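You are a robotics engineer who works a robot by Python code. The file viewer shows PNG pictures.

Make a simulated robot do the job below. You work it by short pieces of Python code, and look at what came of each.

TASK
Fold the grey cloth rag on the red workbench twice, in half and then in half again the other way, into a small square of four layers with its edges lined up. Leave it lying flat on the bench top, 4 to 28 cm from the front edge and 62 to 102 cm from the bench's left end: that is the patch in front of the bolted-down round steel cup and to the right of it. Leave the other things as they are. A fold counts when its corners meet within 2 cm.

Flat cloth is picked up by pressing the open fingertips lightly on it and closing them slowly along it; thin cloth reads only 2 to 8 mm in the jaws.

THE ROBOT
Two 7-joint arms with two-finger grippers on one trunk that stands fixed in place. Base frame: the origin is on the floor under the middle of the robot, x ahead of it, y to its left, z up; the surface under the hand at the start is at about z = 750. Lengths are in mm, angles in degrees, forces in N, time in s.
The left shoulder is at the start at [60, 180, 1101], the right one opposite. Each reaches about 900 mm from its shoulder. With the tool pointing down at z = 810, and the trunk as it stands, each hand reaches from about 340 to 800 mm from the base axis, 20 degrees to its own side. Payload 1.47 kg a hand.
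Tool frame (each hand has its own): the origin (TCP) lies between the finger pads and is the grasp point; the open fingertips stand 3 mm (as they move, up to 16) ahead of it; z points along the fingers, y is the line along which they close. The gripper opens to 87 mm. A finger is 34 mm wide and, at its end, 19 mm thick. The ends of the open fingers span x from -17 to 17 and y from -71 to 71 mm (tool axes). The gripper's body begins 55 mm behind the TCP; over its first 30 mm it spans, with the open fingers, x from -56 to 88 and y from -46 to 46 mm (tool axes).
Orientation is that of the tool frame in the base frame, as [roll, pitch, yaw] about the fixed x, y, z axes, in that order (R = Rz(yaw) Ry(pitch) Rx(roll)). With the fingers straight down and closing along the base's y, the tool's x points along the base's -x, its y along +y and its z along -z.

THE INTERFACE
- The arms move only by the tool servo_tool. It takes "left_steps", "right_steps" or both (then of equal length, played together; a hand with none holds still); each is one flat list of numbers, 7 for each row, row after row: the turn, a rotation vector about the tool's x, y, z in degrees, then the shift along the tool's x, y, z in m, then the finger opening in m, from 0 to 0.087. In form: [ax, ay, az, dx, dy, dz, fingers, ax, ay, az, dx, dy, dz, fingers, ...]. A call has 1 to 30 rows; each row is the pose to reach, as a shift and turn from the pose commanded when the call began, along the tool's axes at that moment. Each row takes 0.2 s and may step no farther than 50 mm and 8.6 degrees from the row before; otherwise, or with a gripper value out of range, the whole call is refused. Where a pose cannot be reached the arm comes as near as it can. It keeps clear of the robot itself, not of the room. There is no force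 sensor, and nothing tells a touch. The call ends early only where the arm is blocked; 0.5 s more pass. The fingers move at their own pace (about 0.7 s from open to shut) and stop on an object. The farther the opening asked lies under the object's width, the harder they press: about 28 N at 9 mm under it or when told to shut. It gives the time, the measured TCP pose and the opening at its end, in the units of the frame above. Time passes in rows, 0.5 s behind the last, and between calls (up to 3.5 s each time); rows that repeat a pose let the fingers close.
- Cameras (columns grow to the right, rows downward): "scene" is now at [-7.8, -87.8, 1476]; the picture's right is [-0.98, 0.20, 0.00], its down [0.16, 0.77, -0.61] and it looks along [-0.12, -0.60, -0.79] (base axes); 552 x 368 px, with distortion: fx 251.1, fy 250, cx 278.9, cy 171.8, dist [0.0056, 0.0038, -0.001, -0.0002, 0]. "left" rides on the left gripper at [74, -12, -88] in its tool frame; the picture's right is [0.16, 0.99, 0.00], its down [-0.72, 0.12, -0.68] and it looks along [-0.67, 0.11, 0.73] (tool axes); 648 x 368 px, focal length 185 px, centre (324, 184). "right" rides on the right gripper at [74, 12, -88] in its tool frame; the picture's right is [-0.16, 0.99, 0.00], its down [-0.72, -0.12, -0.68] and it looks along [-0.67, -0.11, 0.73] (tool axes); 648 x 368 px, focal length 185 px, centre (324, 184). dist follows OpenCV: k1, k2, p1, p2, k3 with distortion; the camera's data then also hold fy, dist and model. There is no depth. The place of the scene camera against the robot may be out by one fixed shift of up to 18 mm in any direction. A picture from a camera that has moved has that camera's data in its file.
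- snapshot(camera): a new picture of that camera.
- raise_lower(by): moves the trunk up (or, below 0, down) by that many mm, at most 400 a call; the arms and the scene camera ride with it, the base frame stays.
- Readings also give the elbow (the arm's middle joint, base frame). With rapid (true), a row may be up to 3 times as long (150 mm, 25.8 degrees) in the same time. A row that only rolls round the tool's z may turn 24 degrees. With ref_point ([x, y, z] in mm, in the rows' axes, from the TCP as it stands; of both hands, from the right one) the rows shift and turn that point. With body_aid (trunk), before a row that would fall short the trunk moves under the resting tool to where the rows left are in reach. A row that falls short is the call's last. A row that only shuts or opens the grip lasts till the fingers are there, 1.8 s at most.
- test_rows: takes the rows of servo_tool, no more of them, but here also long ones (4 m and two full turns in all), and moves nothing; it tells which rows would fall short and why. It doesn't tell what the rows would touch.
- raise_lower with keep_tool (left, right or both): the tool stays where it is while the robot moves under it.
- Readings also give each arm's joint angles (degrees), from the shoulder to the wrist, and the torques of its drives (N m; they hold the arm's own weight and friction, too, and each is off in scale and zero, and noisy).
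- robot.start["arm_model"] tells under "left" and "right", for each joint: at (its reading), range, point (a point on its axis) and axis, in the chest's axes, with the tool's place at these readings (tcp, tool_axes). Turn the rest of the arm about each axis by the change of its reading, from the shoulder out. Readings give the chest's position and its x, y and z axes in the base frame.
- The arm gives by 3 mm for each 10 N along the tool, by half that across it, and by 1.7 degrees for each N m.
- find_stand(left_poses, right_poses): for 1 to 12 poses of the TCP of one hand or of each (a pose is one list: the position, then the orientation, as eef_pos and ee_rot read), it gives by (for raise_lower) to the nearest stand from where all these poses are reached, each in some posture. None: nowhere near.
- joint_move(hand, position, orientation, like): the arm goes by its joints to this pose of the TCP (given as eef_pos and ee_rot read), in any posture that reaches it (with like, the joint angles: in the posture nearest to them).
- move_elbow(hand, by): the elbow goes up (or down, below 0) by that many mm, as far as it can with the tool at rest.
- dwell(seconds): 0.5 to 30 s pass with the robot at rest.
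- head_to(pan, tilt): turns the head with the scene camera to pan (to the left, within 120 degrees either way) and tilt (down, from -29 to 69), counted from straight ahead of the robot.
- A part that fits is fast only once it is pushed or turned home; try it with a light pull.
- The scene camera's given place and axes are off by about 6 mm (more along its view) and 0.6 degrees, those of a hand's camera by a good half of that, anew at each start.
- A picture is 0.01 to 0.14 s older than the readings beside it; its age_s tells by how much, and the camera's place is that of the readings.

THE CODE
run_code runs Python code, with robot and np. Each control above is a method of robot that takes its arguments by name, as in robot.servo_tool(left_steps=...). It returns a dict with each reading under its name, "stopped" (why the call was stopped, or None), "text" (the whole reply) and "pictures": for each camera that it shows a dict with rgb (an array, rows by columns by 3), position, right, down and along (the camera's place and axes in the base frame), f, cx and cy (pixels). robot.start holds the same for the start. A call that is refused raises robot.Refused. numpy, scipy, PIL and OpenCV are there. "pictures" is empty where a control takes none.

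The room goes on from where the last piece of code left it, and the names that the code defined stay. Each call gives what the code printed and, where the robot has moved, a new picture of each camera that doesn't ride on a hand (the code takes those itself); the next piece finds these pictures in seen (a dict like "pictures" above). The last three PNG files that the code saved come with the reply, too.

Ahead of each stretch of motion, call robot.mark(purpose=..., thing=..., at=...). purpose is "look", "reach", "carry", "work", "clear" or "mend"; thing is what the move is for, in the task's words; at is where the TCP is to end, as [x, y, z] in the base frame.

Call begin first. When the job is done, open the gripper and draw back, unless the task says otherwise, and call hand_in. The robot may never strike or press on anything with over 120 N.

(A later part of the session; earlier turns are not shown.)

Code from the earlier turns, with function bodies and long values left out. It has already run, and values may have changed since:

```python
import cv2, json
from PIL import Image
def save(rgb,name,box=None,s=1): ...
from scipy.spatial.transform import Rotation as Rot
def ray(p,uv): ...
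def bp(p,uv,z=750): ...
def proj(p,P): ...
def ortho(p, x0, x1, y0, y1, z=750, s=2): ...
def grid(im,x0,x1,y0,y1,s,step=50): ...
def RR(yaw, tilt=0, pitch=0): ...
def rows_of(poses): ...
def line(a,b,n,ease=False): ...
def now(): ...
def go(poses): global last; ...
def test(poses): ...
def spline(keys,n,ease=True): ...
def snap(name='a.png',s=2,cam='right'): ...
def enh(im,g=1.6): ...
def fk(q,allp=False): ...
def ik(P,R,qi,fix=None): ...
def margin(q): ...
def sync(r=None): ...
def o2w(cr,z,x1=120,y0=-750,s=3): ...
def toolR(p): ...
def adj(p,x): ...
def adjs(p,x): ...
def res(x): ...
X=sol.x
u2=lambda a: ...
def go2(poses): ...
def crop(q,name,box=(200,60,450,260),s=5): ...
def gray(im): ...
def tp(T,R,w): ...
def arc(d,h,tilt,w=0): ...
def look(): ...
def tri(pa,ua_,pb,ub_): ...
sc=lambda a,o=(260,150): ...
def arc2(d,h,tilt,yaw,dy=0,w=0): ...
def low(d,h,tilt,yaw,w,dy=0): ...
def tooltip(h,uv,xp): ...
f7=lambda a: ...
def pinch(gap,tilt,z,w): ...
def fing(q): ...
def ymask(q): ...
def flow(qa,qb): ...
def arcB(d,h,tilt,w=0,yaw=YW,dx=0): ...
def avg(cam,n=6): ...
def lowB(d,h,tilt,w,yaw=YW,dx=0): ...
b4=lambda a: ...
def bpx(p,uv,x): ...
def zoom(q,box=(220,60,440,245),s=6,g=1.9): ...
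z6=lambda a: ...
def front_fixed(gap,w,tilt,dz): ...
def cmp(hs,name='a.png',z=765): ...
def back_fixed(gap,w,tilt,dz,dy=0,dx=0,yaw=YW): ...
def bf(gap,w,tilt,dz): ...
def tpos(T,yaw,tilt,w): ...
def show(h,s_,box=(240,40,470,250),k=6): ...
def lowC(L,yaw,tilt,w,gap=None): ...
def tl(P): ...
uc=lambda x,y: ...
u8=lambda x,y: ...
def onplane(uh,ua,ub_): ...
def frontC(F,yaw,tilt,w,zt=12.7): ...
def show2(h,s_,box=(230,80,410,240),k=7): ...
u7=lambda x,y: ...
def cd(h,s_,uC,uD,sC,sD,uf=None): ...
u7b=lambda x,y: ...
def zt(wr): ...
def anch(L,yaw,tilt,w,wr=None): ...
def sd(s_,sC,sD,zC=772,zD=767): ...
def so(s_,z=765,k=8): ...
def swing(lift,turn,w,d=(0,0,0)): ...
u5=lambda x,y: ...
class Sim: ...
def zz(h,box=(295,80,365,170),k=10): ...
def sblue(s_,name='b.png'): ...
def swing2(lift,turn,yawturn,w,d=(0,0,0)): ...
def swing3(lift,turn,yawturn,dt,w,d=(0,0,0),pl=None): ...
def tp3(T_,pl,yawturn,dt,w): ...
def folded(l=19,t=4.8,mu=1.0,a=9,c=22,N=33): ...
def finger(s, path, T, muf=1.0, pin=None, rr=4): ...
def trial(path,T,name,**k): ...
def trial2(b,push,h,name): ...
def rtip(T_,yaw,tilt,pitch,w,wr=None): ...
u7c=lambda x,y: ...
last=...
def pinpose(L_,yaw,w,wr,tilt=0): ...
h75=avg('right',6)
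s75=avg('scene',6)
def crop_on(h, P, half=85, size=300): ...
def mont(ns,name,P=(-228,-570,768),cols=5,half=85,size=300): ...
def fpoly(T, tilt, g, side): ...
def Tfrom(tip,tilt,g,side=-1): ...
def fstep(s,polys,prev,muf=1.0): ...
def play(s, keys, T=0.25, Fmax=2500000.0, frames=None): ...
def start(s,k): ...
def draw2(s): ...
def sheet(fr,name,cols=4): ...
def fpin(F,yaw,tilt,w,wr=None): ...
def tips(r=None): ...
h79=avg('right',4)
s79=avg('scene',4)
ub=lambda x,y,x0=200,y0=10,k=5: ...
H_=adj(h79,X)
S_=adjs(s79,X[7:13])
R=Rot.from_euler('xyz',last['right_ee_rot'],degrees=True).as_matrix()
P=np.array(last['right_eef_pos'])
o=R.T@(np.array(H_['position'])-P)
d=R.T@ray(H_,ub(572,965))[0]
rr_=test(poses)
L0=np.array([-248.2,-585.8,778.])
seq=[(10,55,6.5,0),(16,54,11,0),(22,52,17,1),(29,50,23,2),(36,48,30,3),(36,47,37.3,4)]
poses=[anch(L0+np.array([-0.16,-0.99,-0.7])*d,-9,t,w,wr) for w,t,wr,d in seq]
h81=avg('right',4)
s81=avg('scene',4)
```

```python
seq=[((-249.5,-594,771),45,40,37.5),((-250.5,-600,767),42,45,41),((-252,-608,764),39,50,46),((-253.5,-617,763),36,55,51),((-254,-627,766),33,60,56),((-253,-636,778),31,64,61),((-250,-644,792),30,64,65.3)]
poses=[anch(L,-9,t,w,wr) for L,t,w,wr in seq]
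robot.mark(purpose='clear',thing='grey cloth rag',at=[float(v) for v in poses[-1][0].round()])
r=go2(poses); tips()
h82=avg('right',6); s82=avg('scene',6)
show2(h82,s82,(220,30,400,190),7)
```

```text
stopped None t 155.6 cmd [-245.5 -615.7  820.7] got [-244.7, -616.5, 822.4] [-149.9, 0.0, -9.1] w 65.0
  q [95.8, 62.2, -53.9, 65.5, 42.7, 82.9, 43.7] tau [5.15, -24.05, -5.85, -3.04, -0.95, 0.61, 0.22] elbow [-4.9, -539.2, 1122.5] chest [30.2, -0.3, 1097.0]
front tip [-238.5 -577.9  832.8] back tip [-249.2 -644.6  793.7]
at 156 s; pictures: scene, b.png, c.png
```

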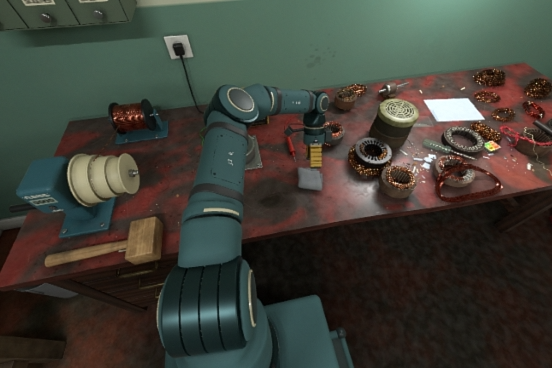

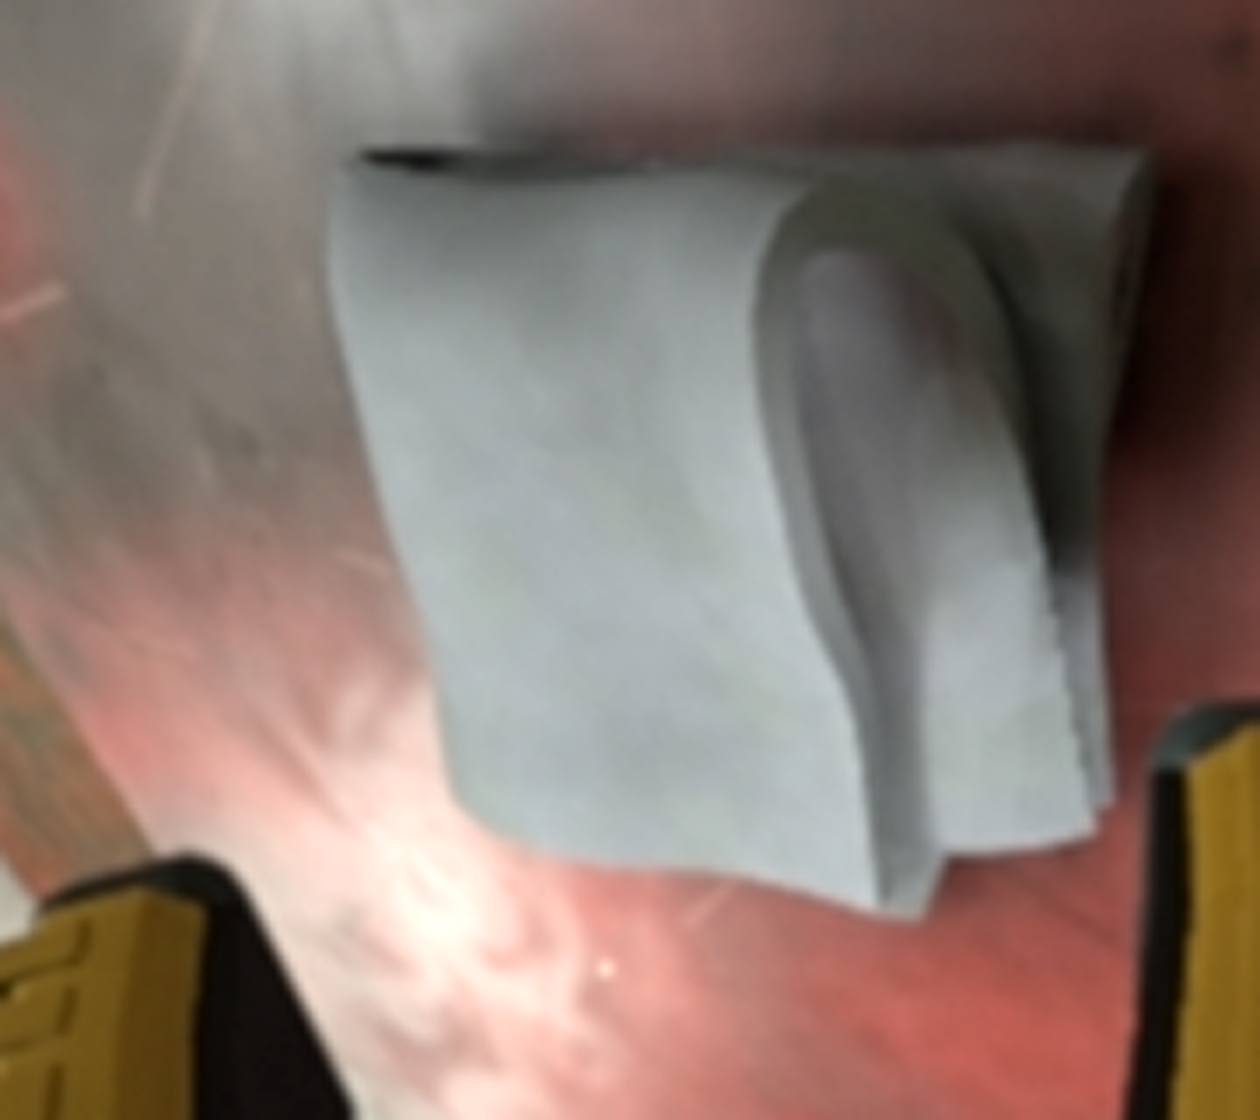

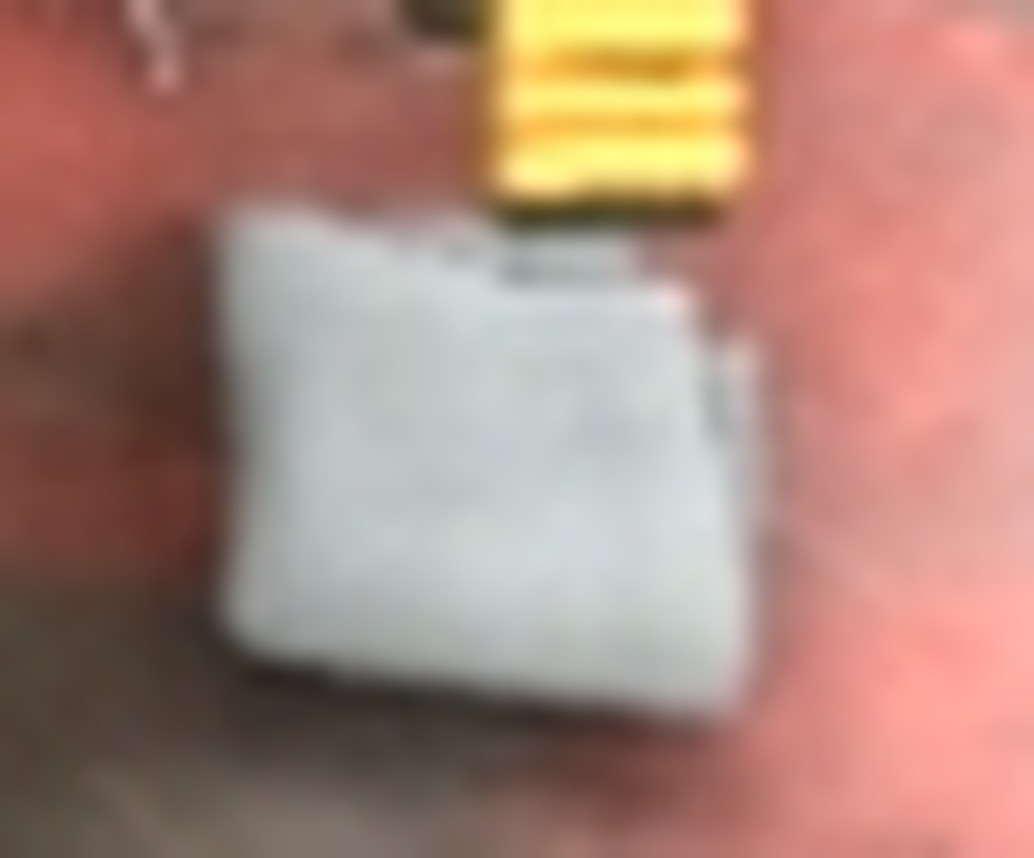

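```python
H_=adj(h82,X); S_=adjs(s82,X[7:13])
for n,u,s_ in [('C',(877,912),(692,287)),('D',(1093,835),(635,228)),('B',(922,917),(757,342))]:
    print(n,tri(H_,u7c(*u),S_,uc(*s_)))
for n,u,zs in [('B',(922,917),(754,757)),('A',(1111,805),(757,760,763)),('D',(1093,835),(764,767,770)),('C',(877,912),(772,776,780))]:
    print(n,[bp(H_,u7c(*u),z).round(1)[0] for z in zs])
Image.fromarray(cv2.resize(enh(h82['rgb'][125:175,325:390],1.8),None,fx=20,fy=20,interpolation=cv2.INTER_LANCZOS4)).save('a.png')
Image.fromarray(so(s82,768)).save('b.png')
cmp([h75,h82],'c.png',z=768)
```

```text
C (array([-271.23, -601.9 ,  772.77]), np.float64(2.020009771707532))
D (array([-269.68, -625.49,  758.78]), np.float64(0.3686800060915772))
B (array([-283.15, -599.06,  757.91]), np.float64(1.1197562181951193))
B [array([-286.7, -596.7,  754. ]), array([-284.5, -598.5,  757. ])]
A [array([-266.4, -627.5,  757. ]), array([-264.6, -628.7,  760. ]), array([-262.7, -629.8,  763. ])]
D [array([-266.1, -627.6,  764. ]), array([-264.2, -628.8,  767. ]), array([-262.3, -630.1,  770. ])]
C [array([-273. , -601.3,  772. ]), array([-270.1, -603.9,  776. ]), array([-267.1, -606.6,  780. ])]
at 156 s; pictures: a.png, b.png, c.png
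```

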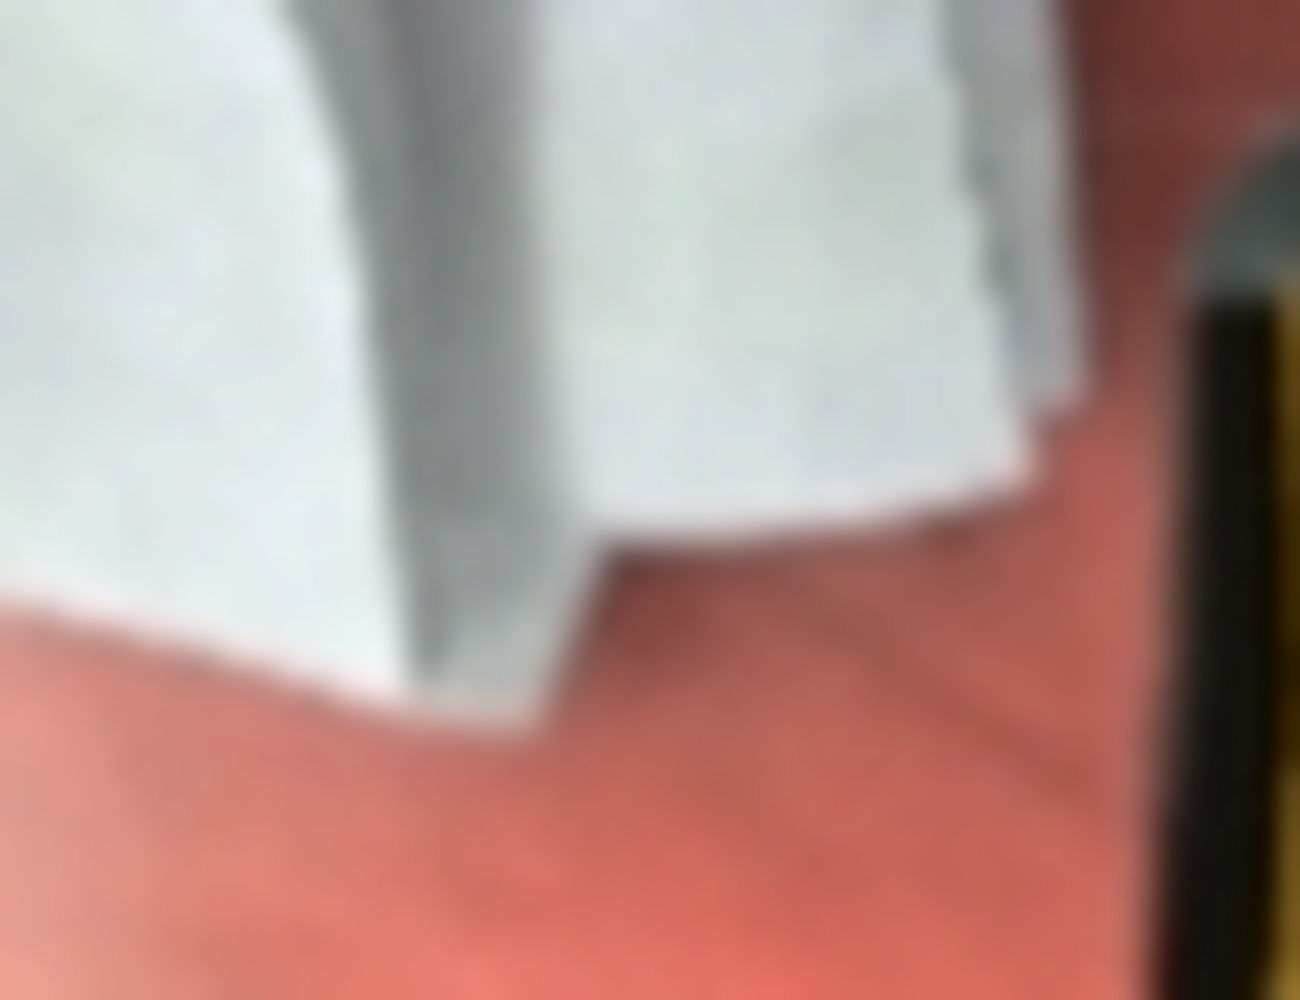

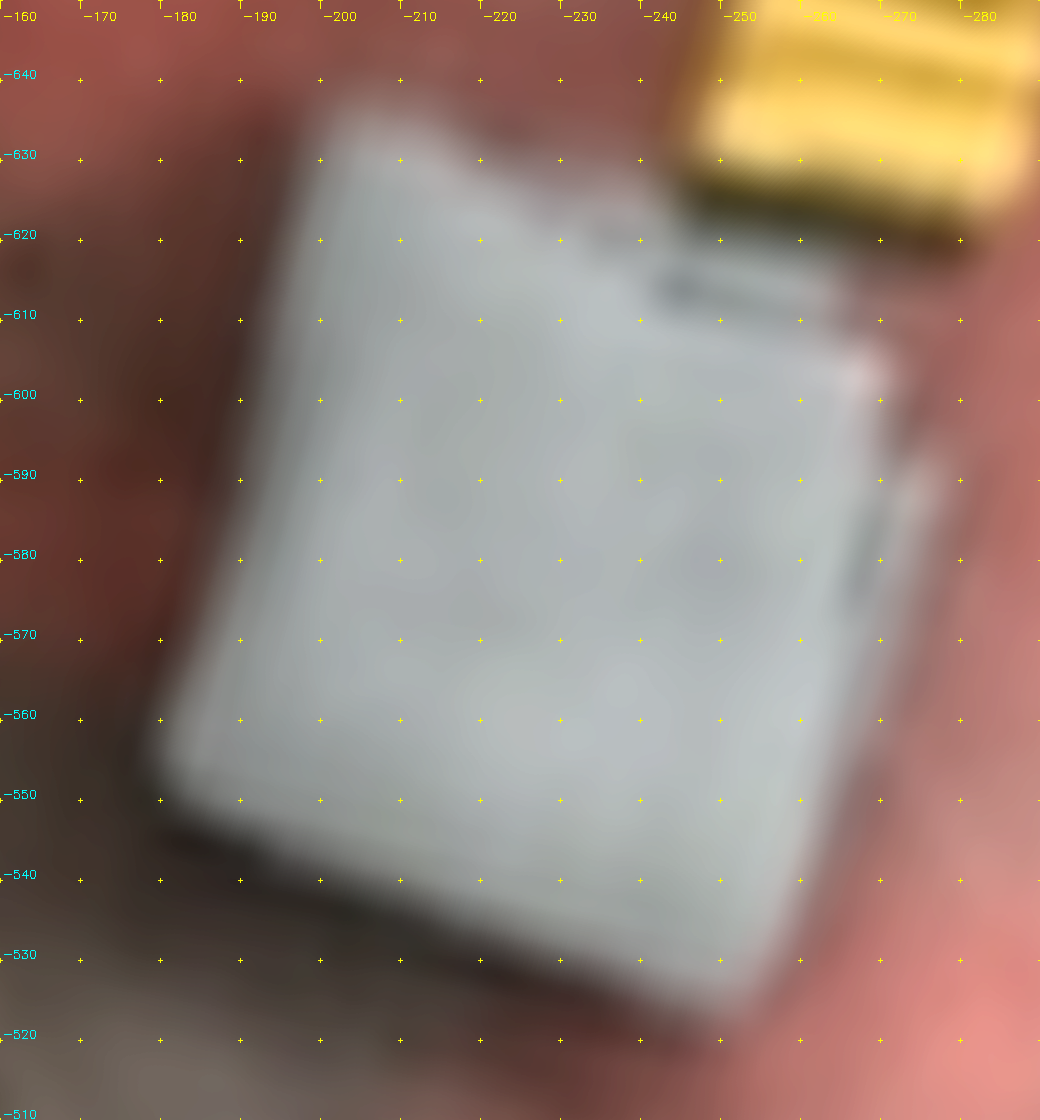

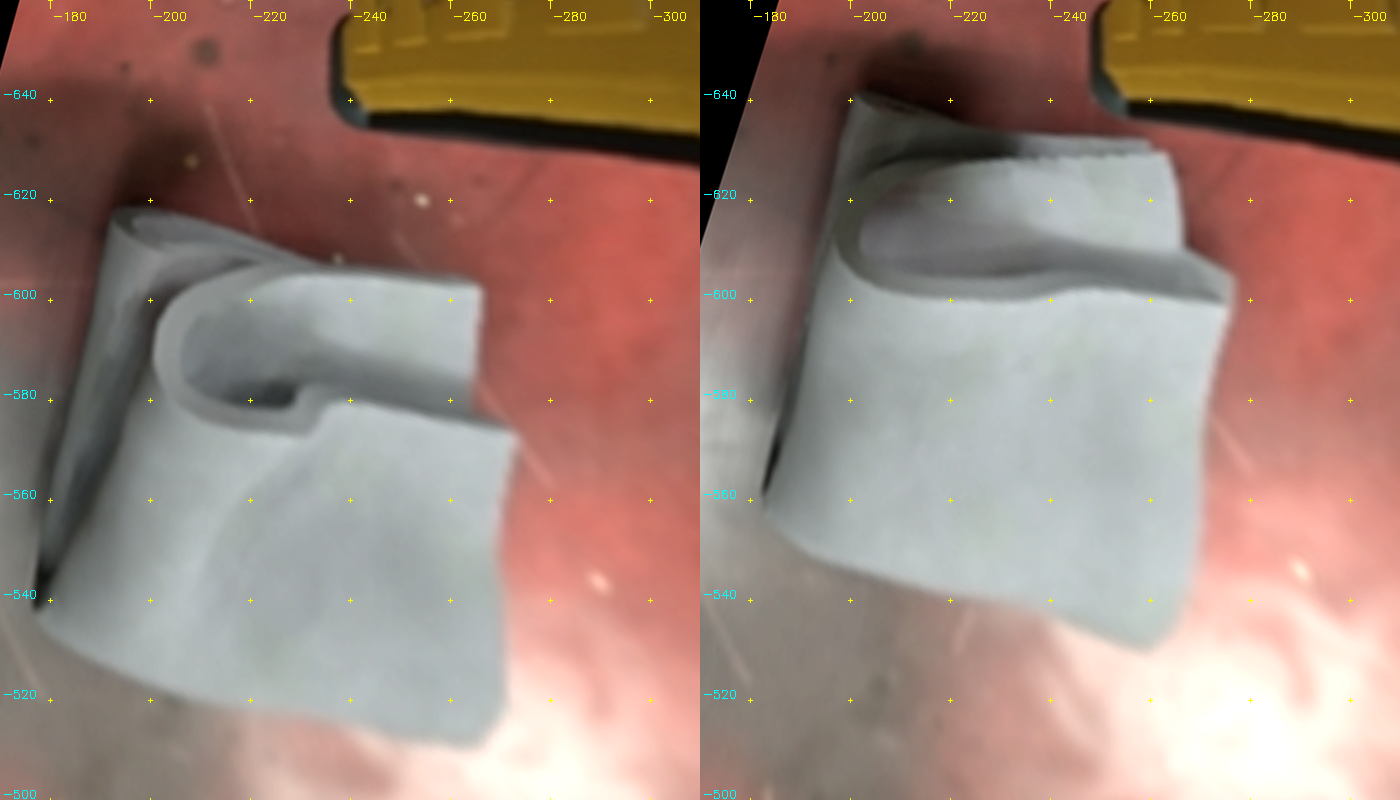

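```python
L1=np.array([-260,-622.5,759.5])
poses=[pinpose((-254,-636,797),-9,68,66,22),pinpose((-258,-627,790),-8,68,69,14),pinpose(L1+[0,0,18],-8,68,69.3,8),pinpose(L1+[0,0,7],-8,68,69.3,6),pinpose(L1,-8,68,69.3,6)]
rr_=test(poses)
if 'every row is in reach' in rr_['text']:
    robot.mark(purpose='mend',thing='grey cloth rag',at=[float(v) for v in poses[-1][0].round()])
    r=go2(poses); tips()
    h83=avg('right',4); s83=avg('scene',4)
    show2(h83,s83,(200,10,440,210),5)
```

```text
every row is in reach
stopped None t 157.0 cmd [-254.2 -581.5  773.3] got [-254.5, -581.1, 774.2] [-173.9, 0.0, -8.2] w 69.4
  q [96.5, 53.7, -45.1, 91.2, 61.6, 50.9, 20.6] tau [4.65, -21.77, -5.19, -2.5, -0.39, 0.04, 0.14] elbow [-0.5, -531.9, 1175.0] chest [30.2, -0.0, 1097.0]
front tip [-248.5 -539.1  769.3] back tip [-260.3 -621.1  760.5]
at 157 s; pictures: scene, b.png, c.png
```

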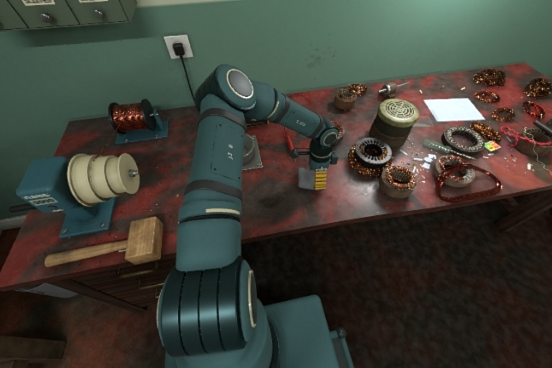

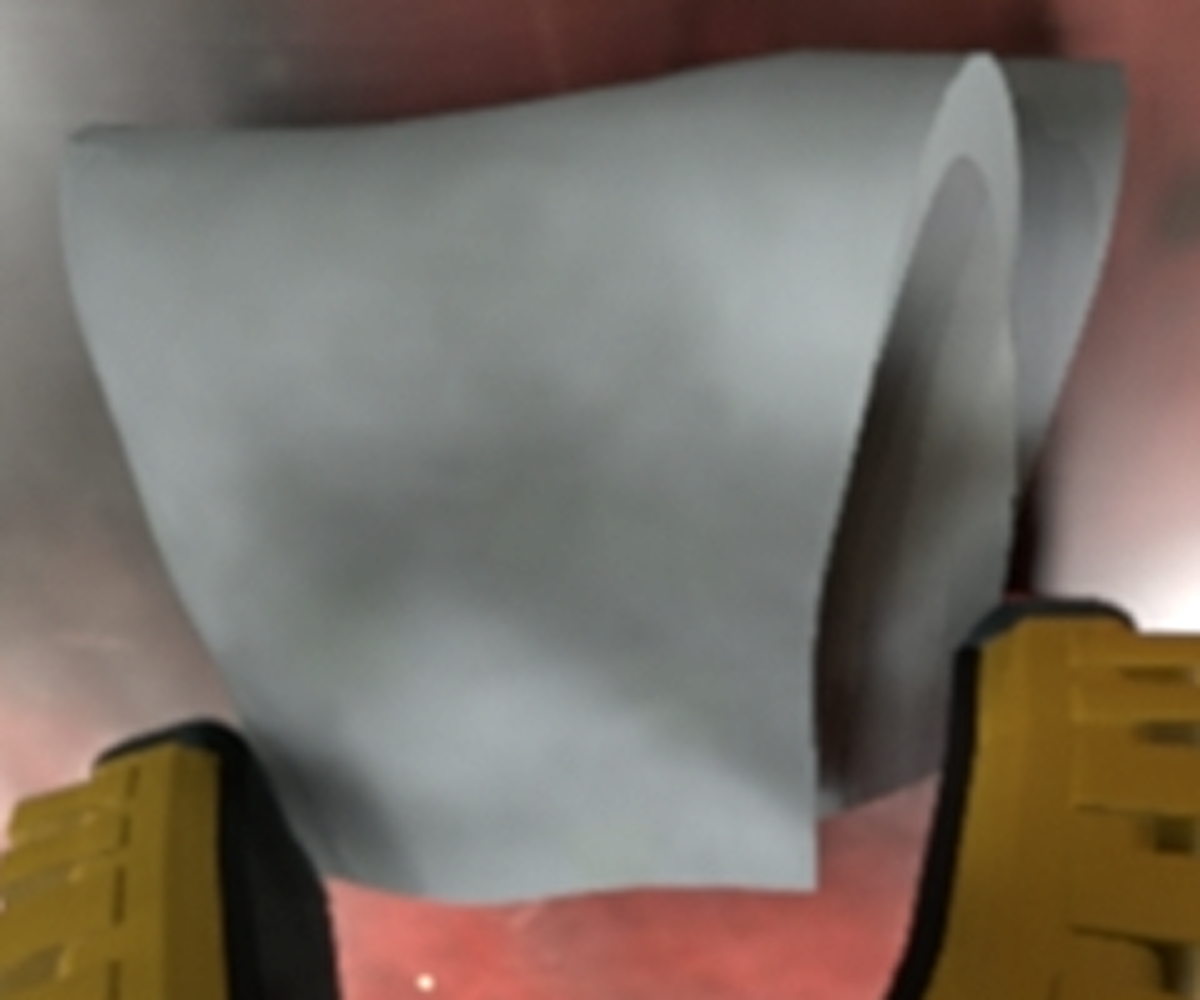

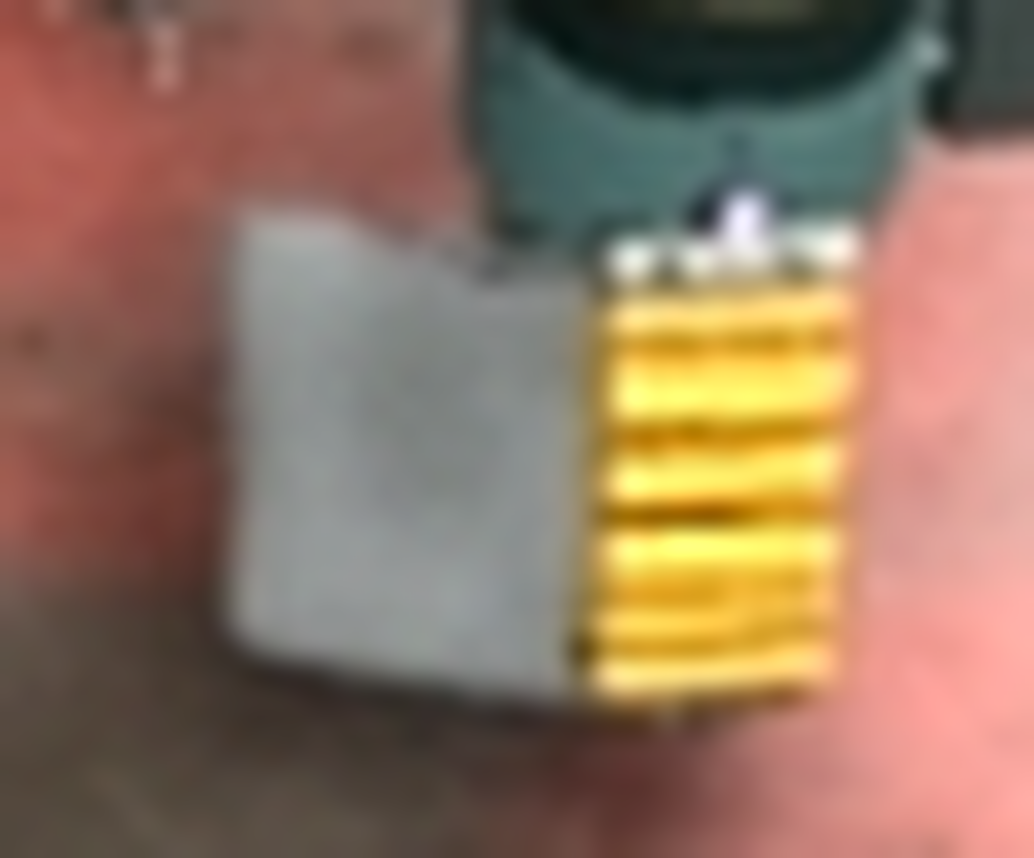

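```python
H_=adj(h83,X)
print('C',[bp(H_,ub(815,888),z).round(1)[0] for z in (772,778,784,790)])
seq=[(64.5,6,69.3),(61,6,65.8),(57.5,6,62.3),(57.5,6,58.8)]
poses=[pinpose(L1,-8,w,wr,t) for w,t,wr in seq]
robot.mark(purpose='mend',thing='grey cloth rag',at=[float(v) for v in poses[-1][0].round()])
r=go2(poses); tips()
h84=avg('right',4); s84=avg('scene',4)
show2(h84,s84,(200,10,440,210),5)
```

```text
C [array([-275.8, -601.7,  772. ]), array([-269.8, -602.3,  778. ]), array([-263.8, -602.9,  784. ]), array([-257.8, -603.5,  790. ])]
stopped None t 158.6 cmd [-255.2 -588.1  775.3] got [-255.0, -586.9, 775.6] [-174.0, 0.0, -8.2] w 58.4
  q [96.5, 54.0, -45.3, 89.9, 61.2, 51.6, 21.8] tau [5.1, -21.49, -5.13, -3.56, -0.48, 0.19, 0.19] elbow [-1.9, -531.6, 1172.7] chest [30.2, -0.1, 1097.0]
front tip [-249.8 -551.2  767.2] back tip [-259.8 -620.1  759.9]
at 159 s; pictures: scene, b.png, c.png
```

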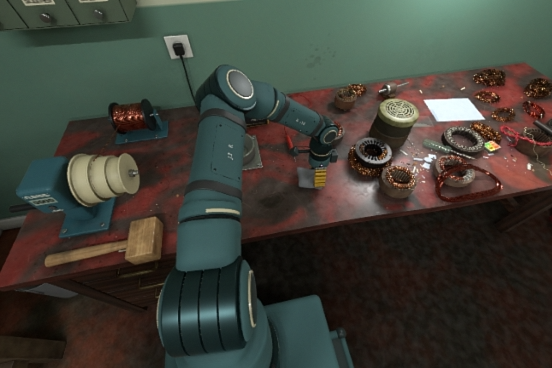

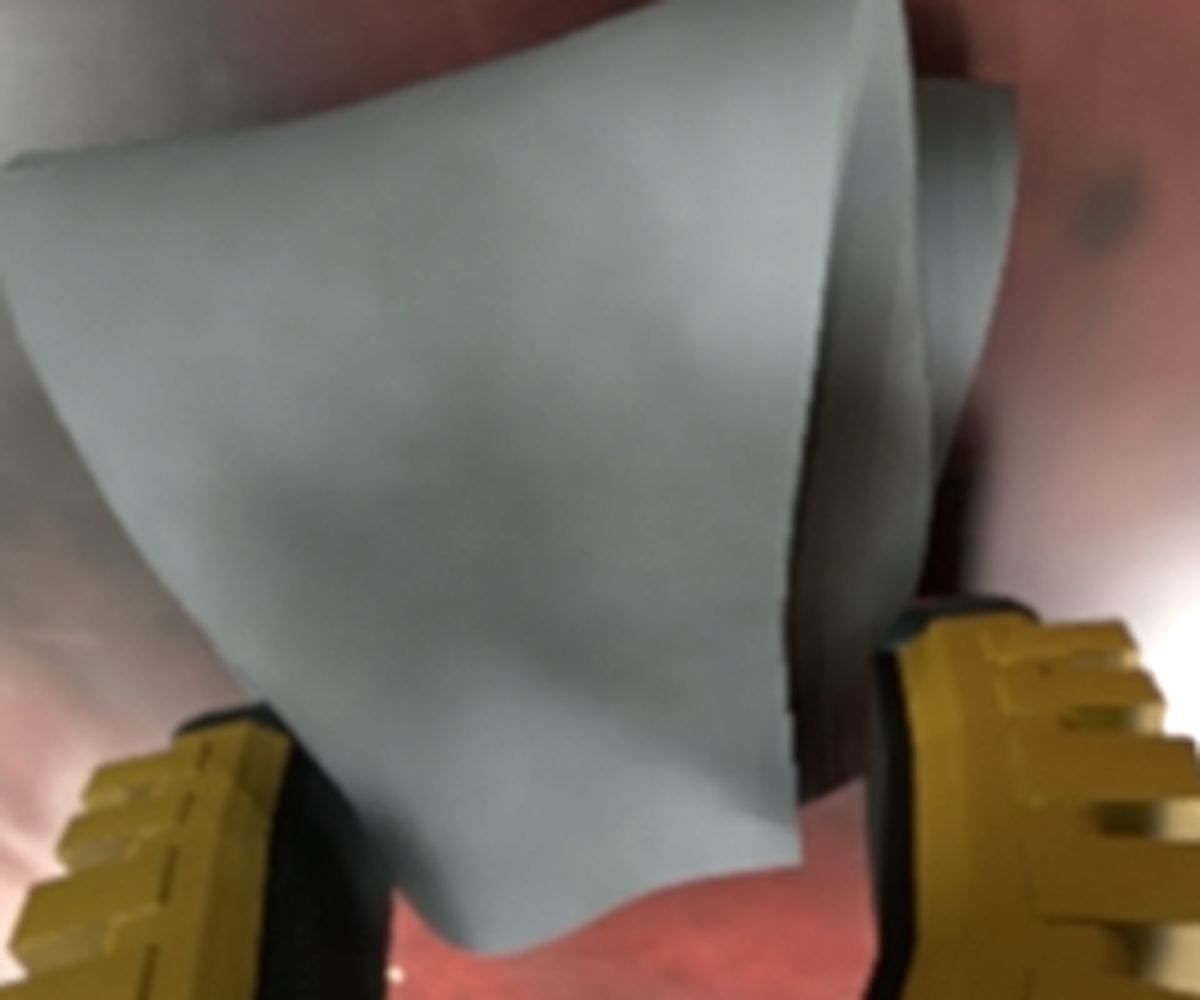

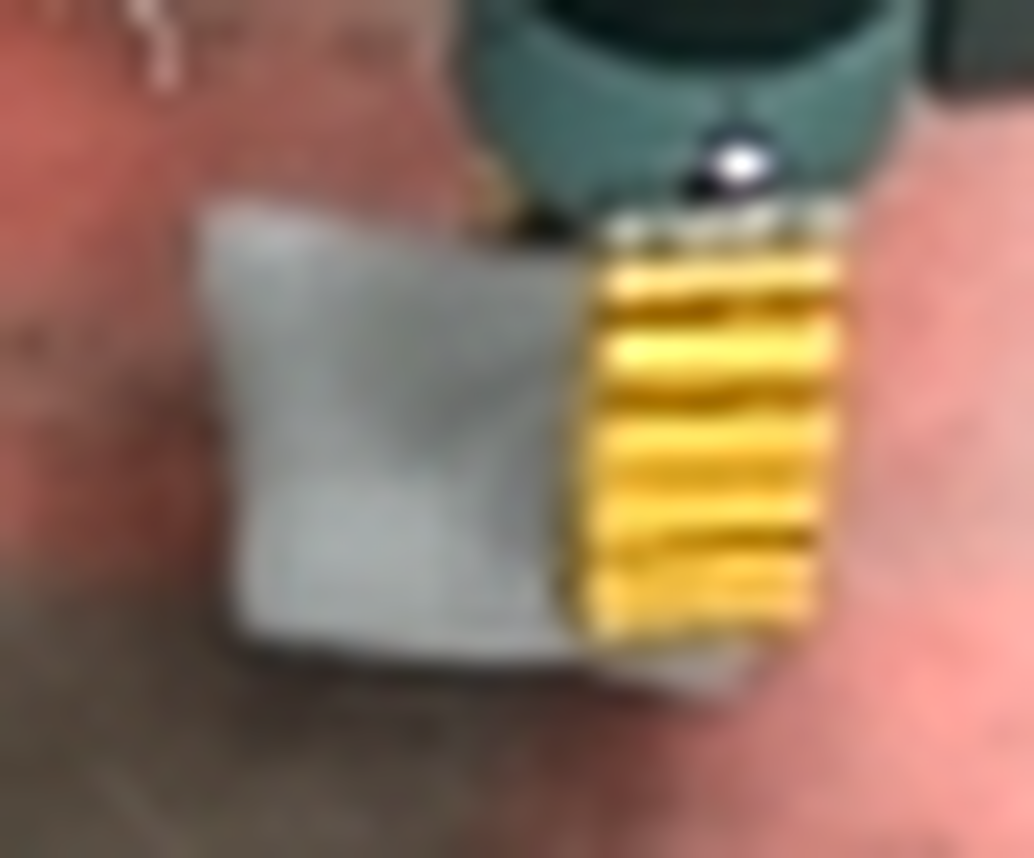

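```python
poses=[pinpose(L1,-8,57.5,58.8,t) for t in (11,17,23,29)]
poses+=[pinpose(L1+[0,0,2],-8,57.5,58.8,33),pinpose(L1+[0,-2,10],-8,57.5,58.8,33),pinpose((-257,-632,782),-8,62,59,32),pinpose((-254,-644,792),-9,66,64,32)]
robot.mark(purpose='clear',thing='grey cloth rag',at=[float(v) for v in poses[-1][0].round()])
r=go2(poses); tips()
h85=avg('right',6); s85=avg('scene',6)
show2(h85,s85,(220,30,400,190),7)
```

```text
stopped None t 160.7 cmd [-249.7 -616.7  822. ] got [-249.3, -616.9, 823.4] [-148.0, 0.3, -9.0] w 67.6
  q [97.4, 62.9, -52.6, 62.3, 40.5, 85.2, 45.2] tau [4.63, -24.94, -5.15, -3.28, -0.81, 0.56, 0.11] elbow [-12.9, -541.0, 1120.4] chest [30.2, -0.1, 1097.0]
front tip [-243.  -577.8  836.5] back tip [-254.  -645.7  793.5]
at 161 s; pictures: scene, b.png, c.png
```

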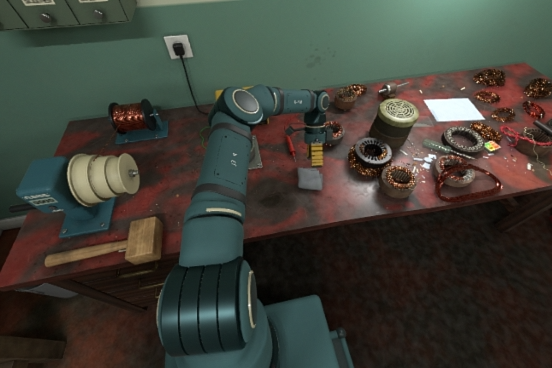

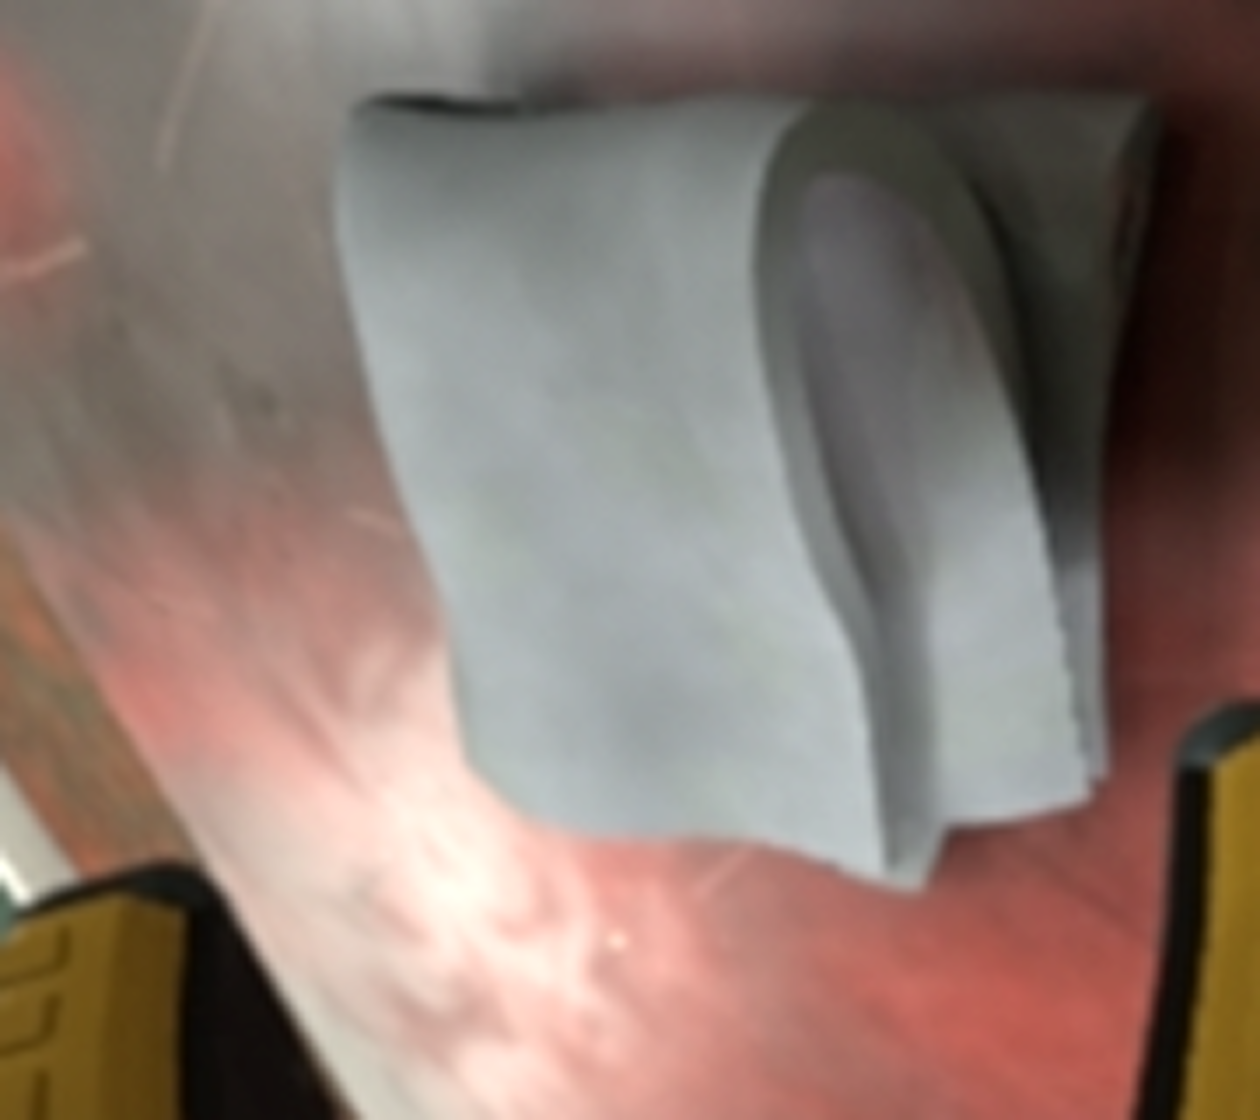

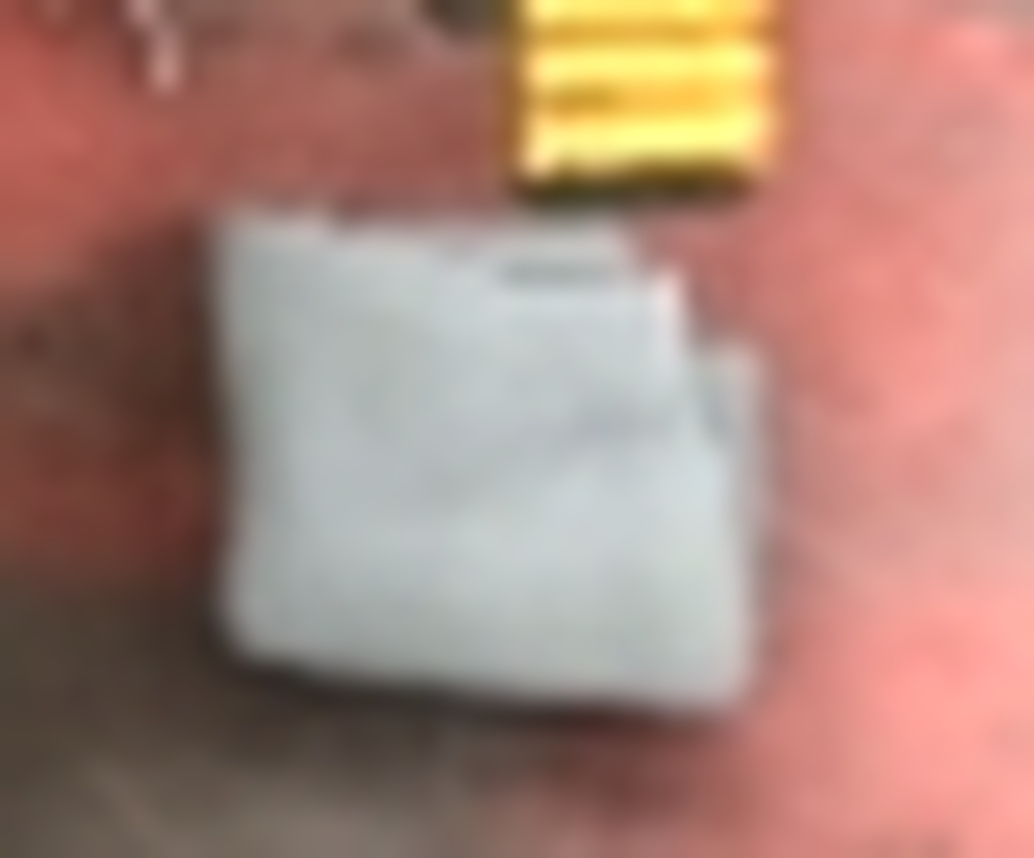

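```python
H_=adj(h85,X); S_=adjs(s85,X[7:13])
for n,u,s_ in [('C',(885,872),(682,272)),('D',(1090,800),(625,222)),('B',(920,892),(760,345))]:
    print(n,tri(H_,u7c(*u),S_,uc(*s_)))
for n,u,zs in [('B',(920,892),(754,757)),('A',(1108,778),(757,760,763)),('D',(1090,800),(761,764,767,770)),('C',(885,872),(772,776,780))]:
    print(n,[bp(H_,u7c(*u),z).round(1)[0] for z in zs])
Image.fromarray(so(s85,768)).save('b.png')
cmp([h82,h85],'c.png',z=768)
mont(['h82','h85','h83','h84','h80','h81'],'a.png',P=(-235,-585,770),cols=3,half=75,size=520)
```

```text
C (array([-269.63, -604.87,  772.43]), np.float64(0.34839461415700096))
D (array([-267.64, -626.42,  759.26]), np.float64(1.8055427996532136))
B (array([-283.43, -598.97,  756.61]), np.float64(0.08193780121389885))
B [array([-285.3, -597.3,  754. ]), array([-283.1, -599.2,  757. ])]
A [array([-265., -628.,  757.]), array([-263.2, -629.3,  760. ]), array([-261.5, -630.5,  763. ])]
D [array([-265.6, -627.2,  761. ]), array([-263.8, -628.5,  764. ]), array([-261.9, -629.9,  767. ]), array([-260.1, -631.2,  770. ])]
C [array([-269.7, -604.6,  772. ]), array([-266.9, -607.3,  776. ]), array([-264.2, -610. ,  780. ])]
at 161 s; pictures: b.png, c.png, a.png
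```

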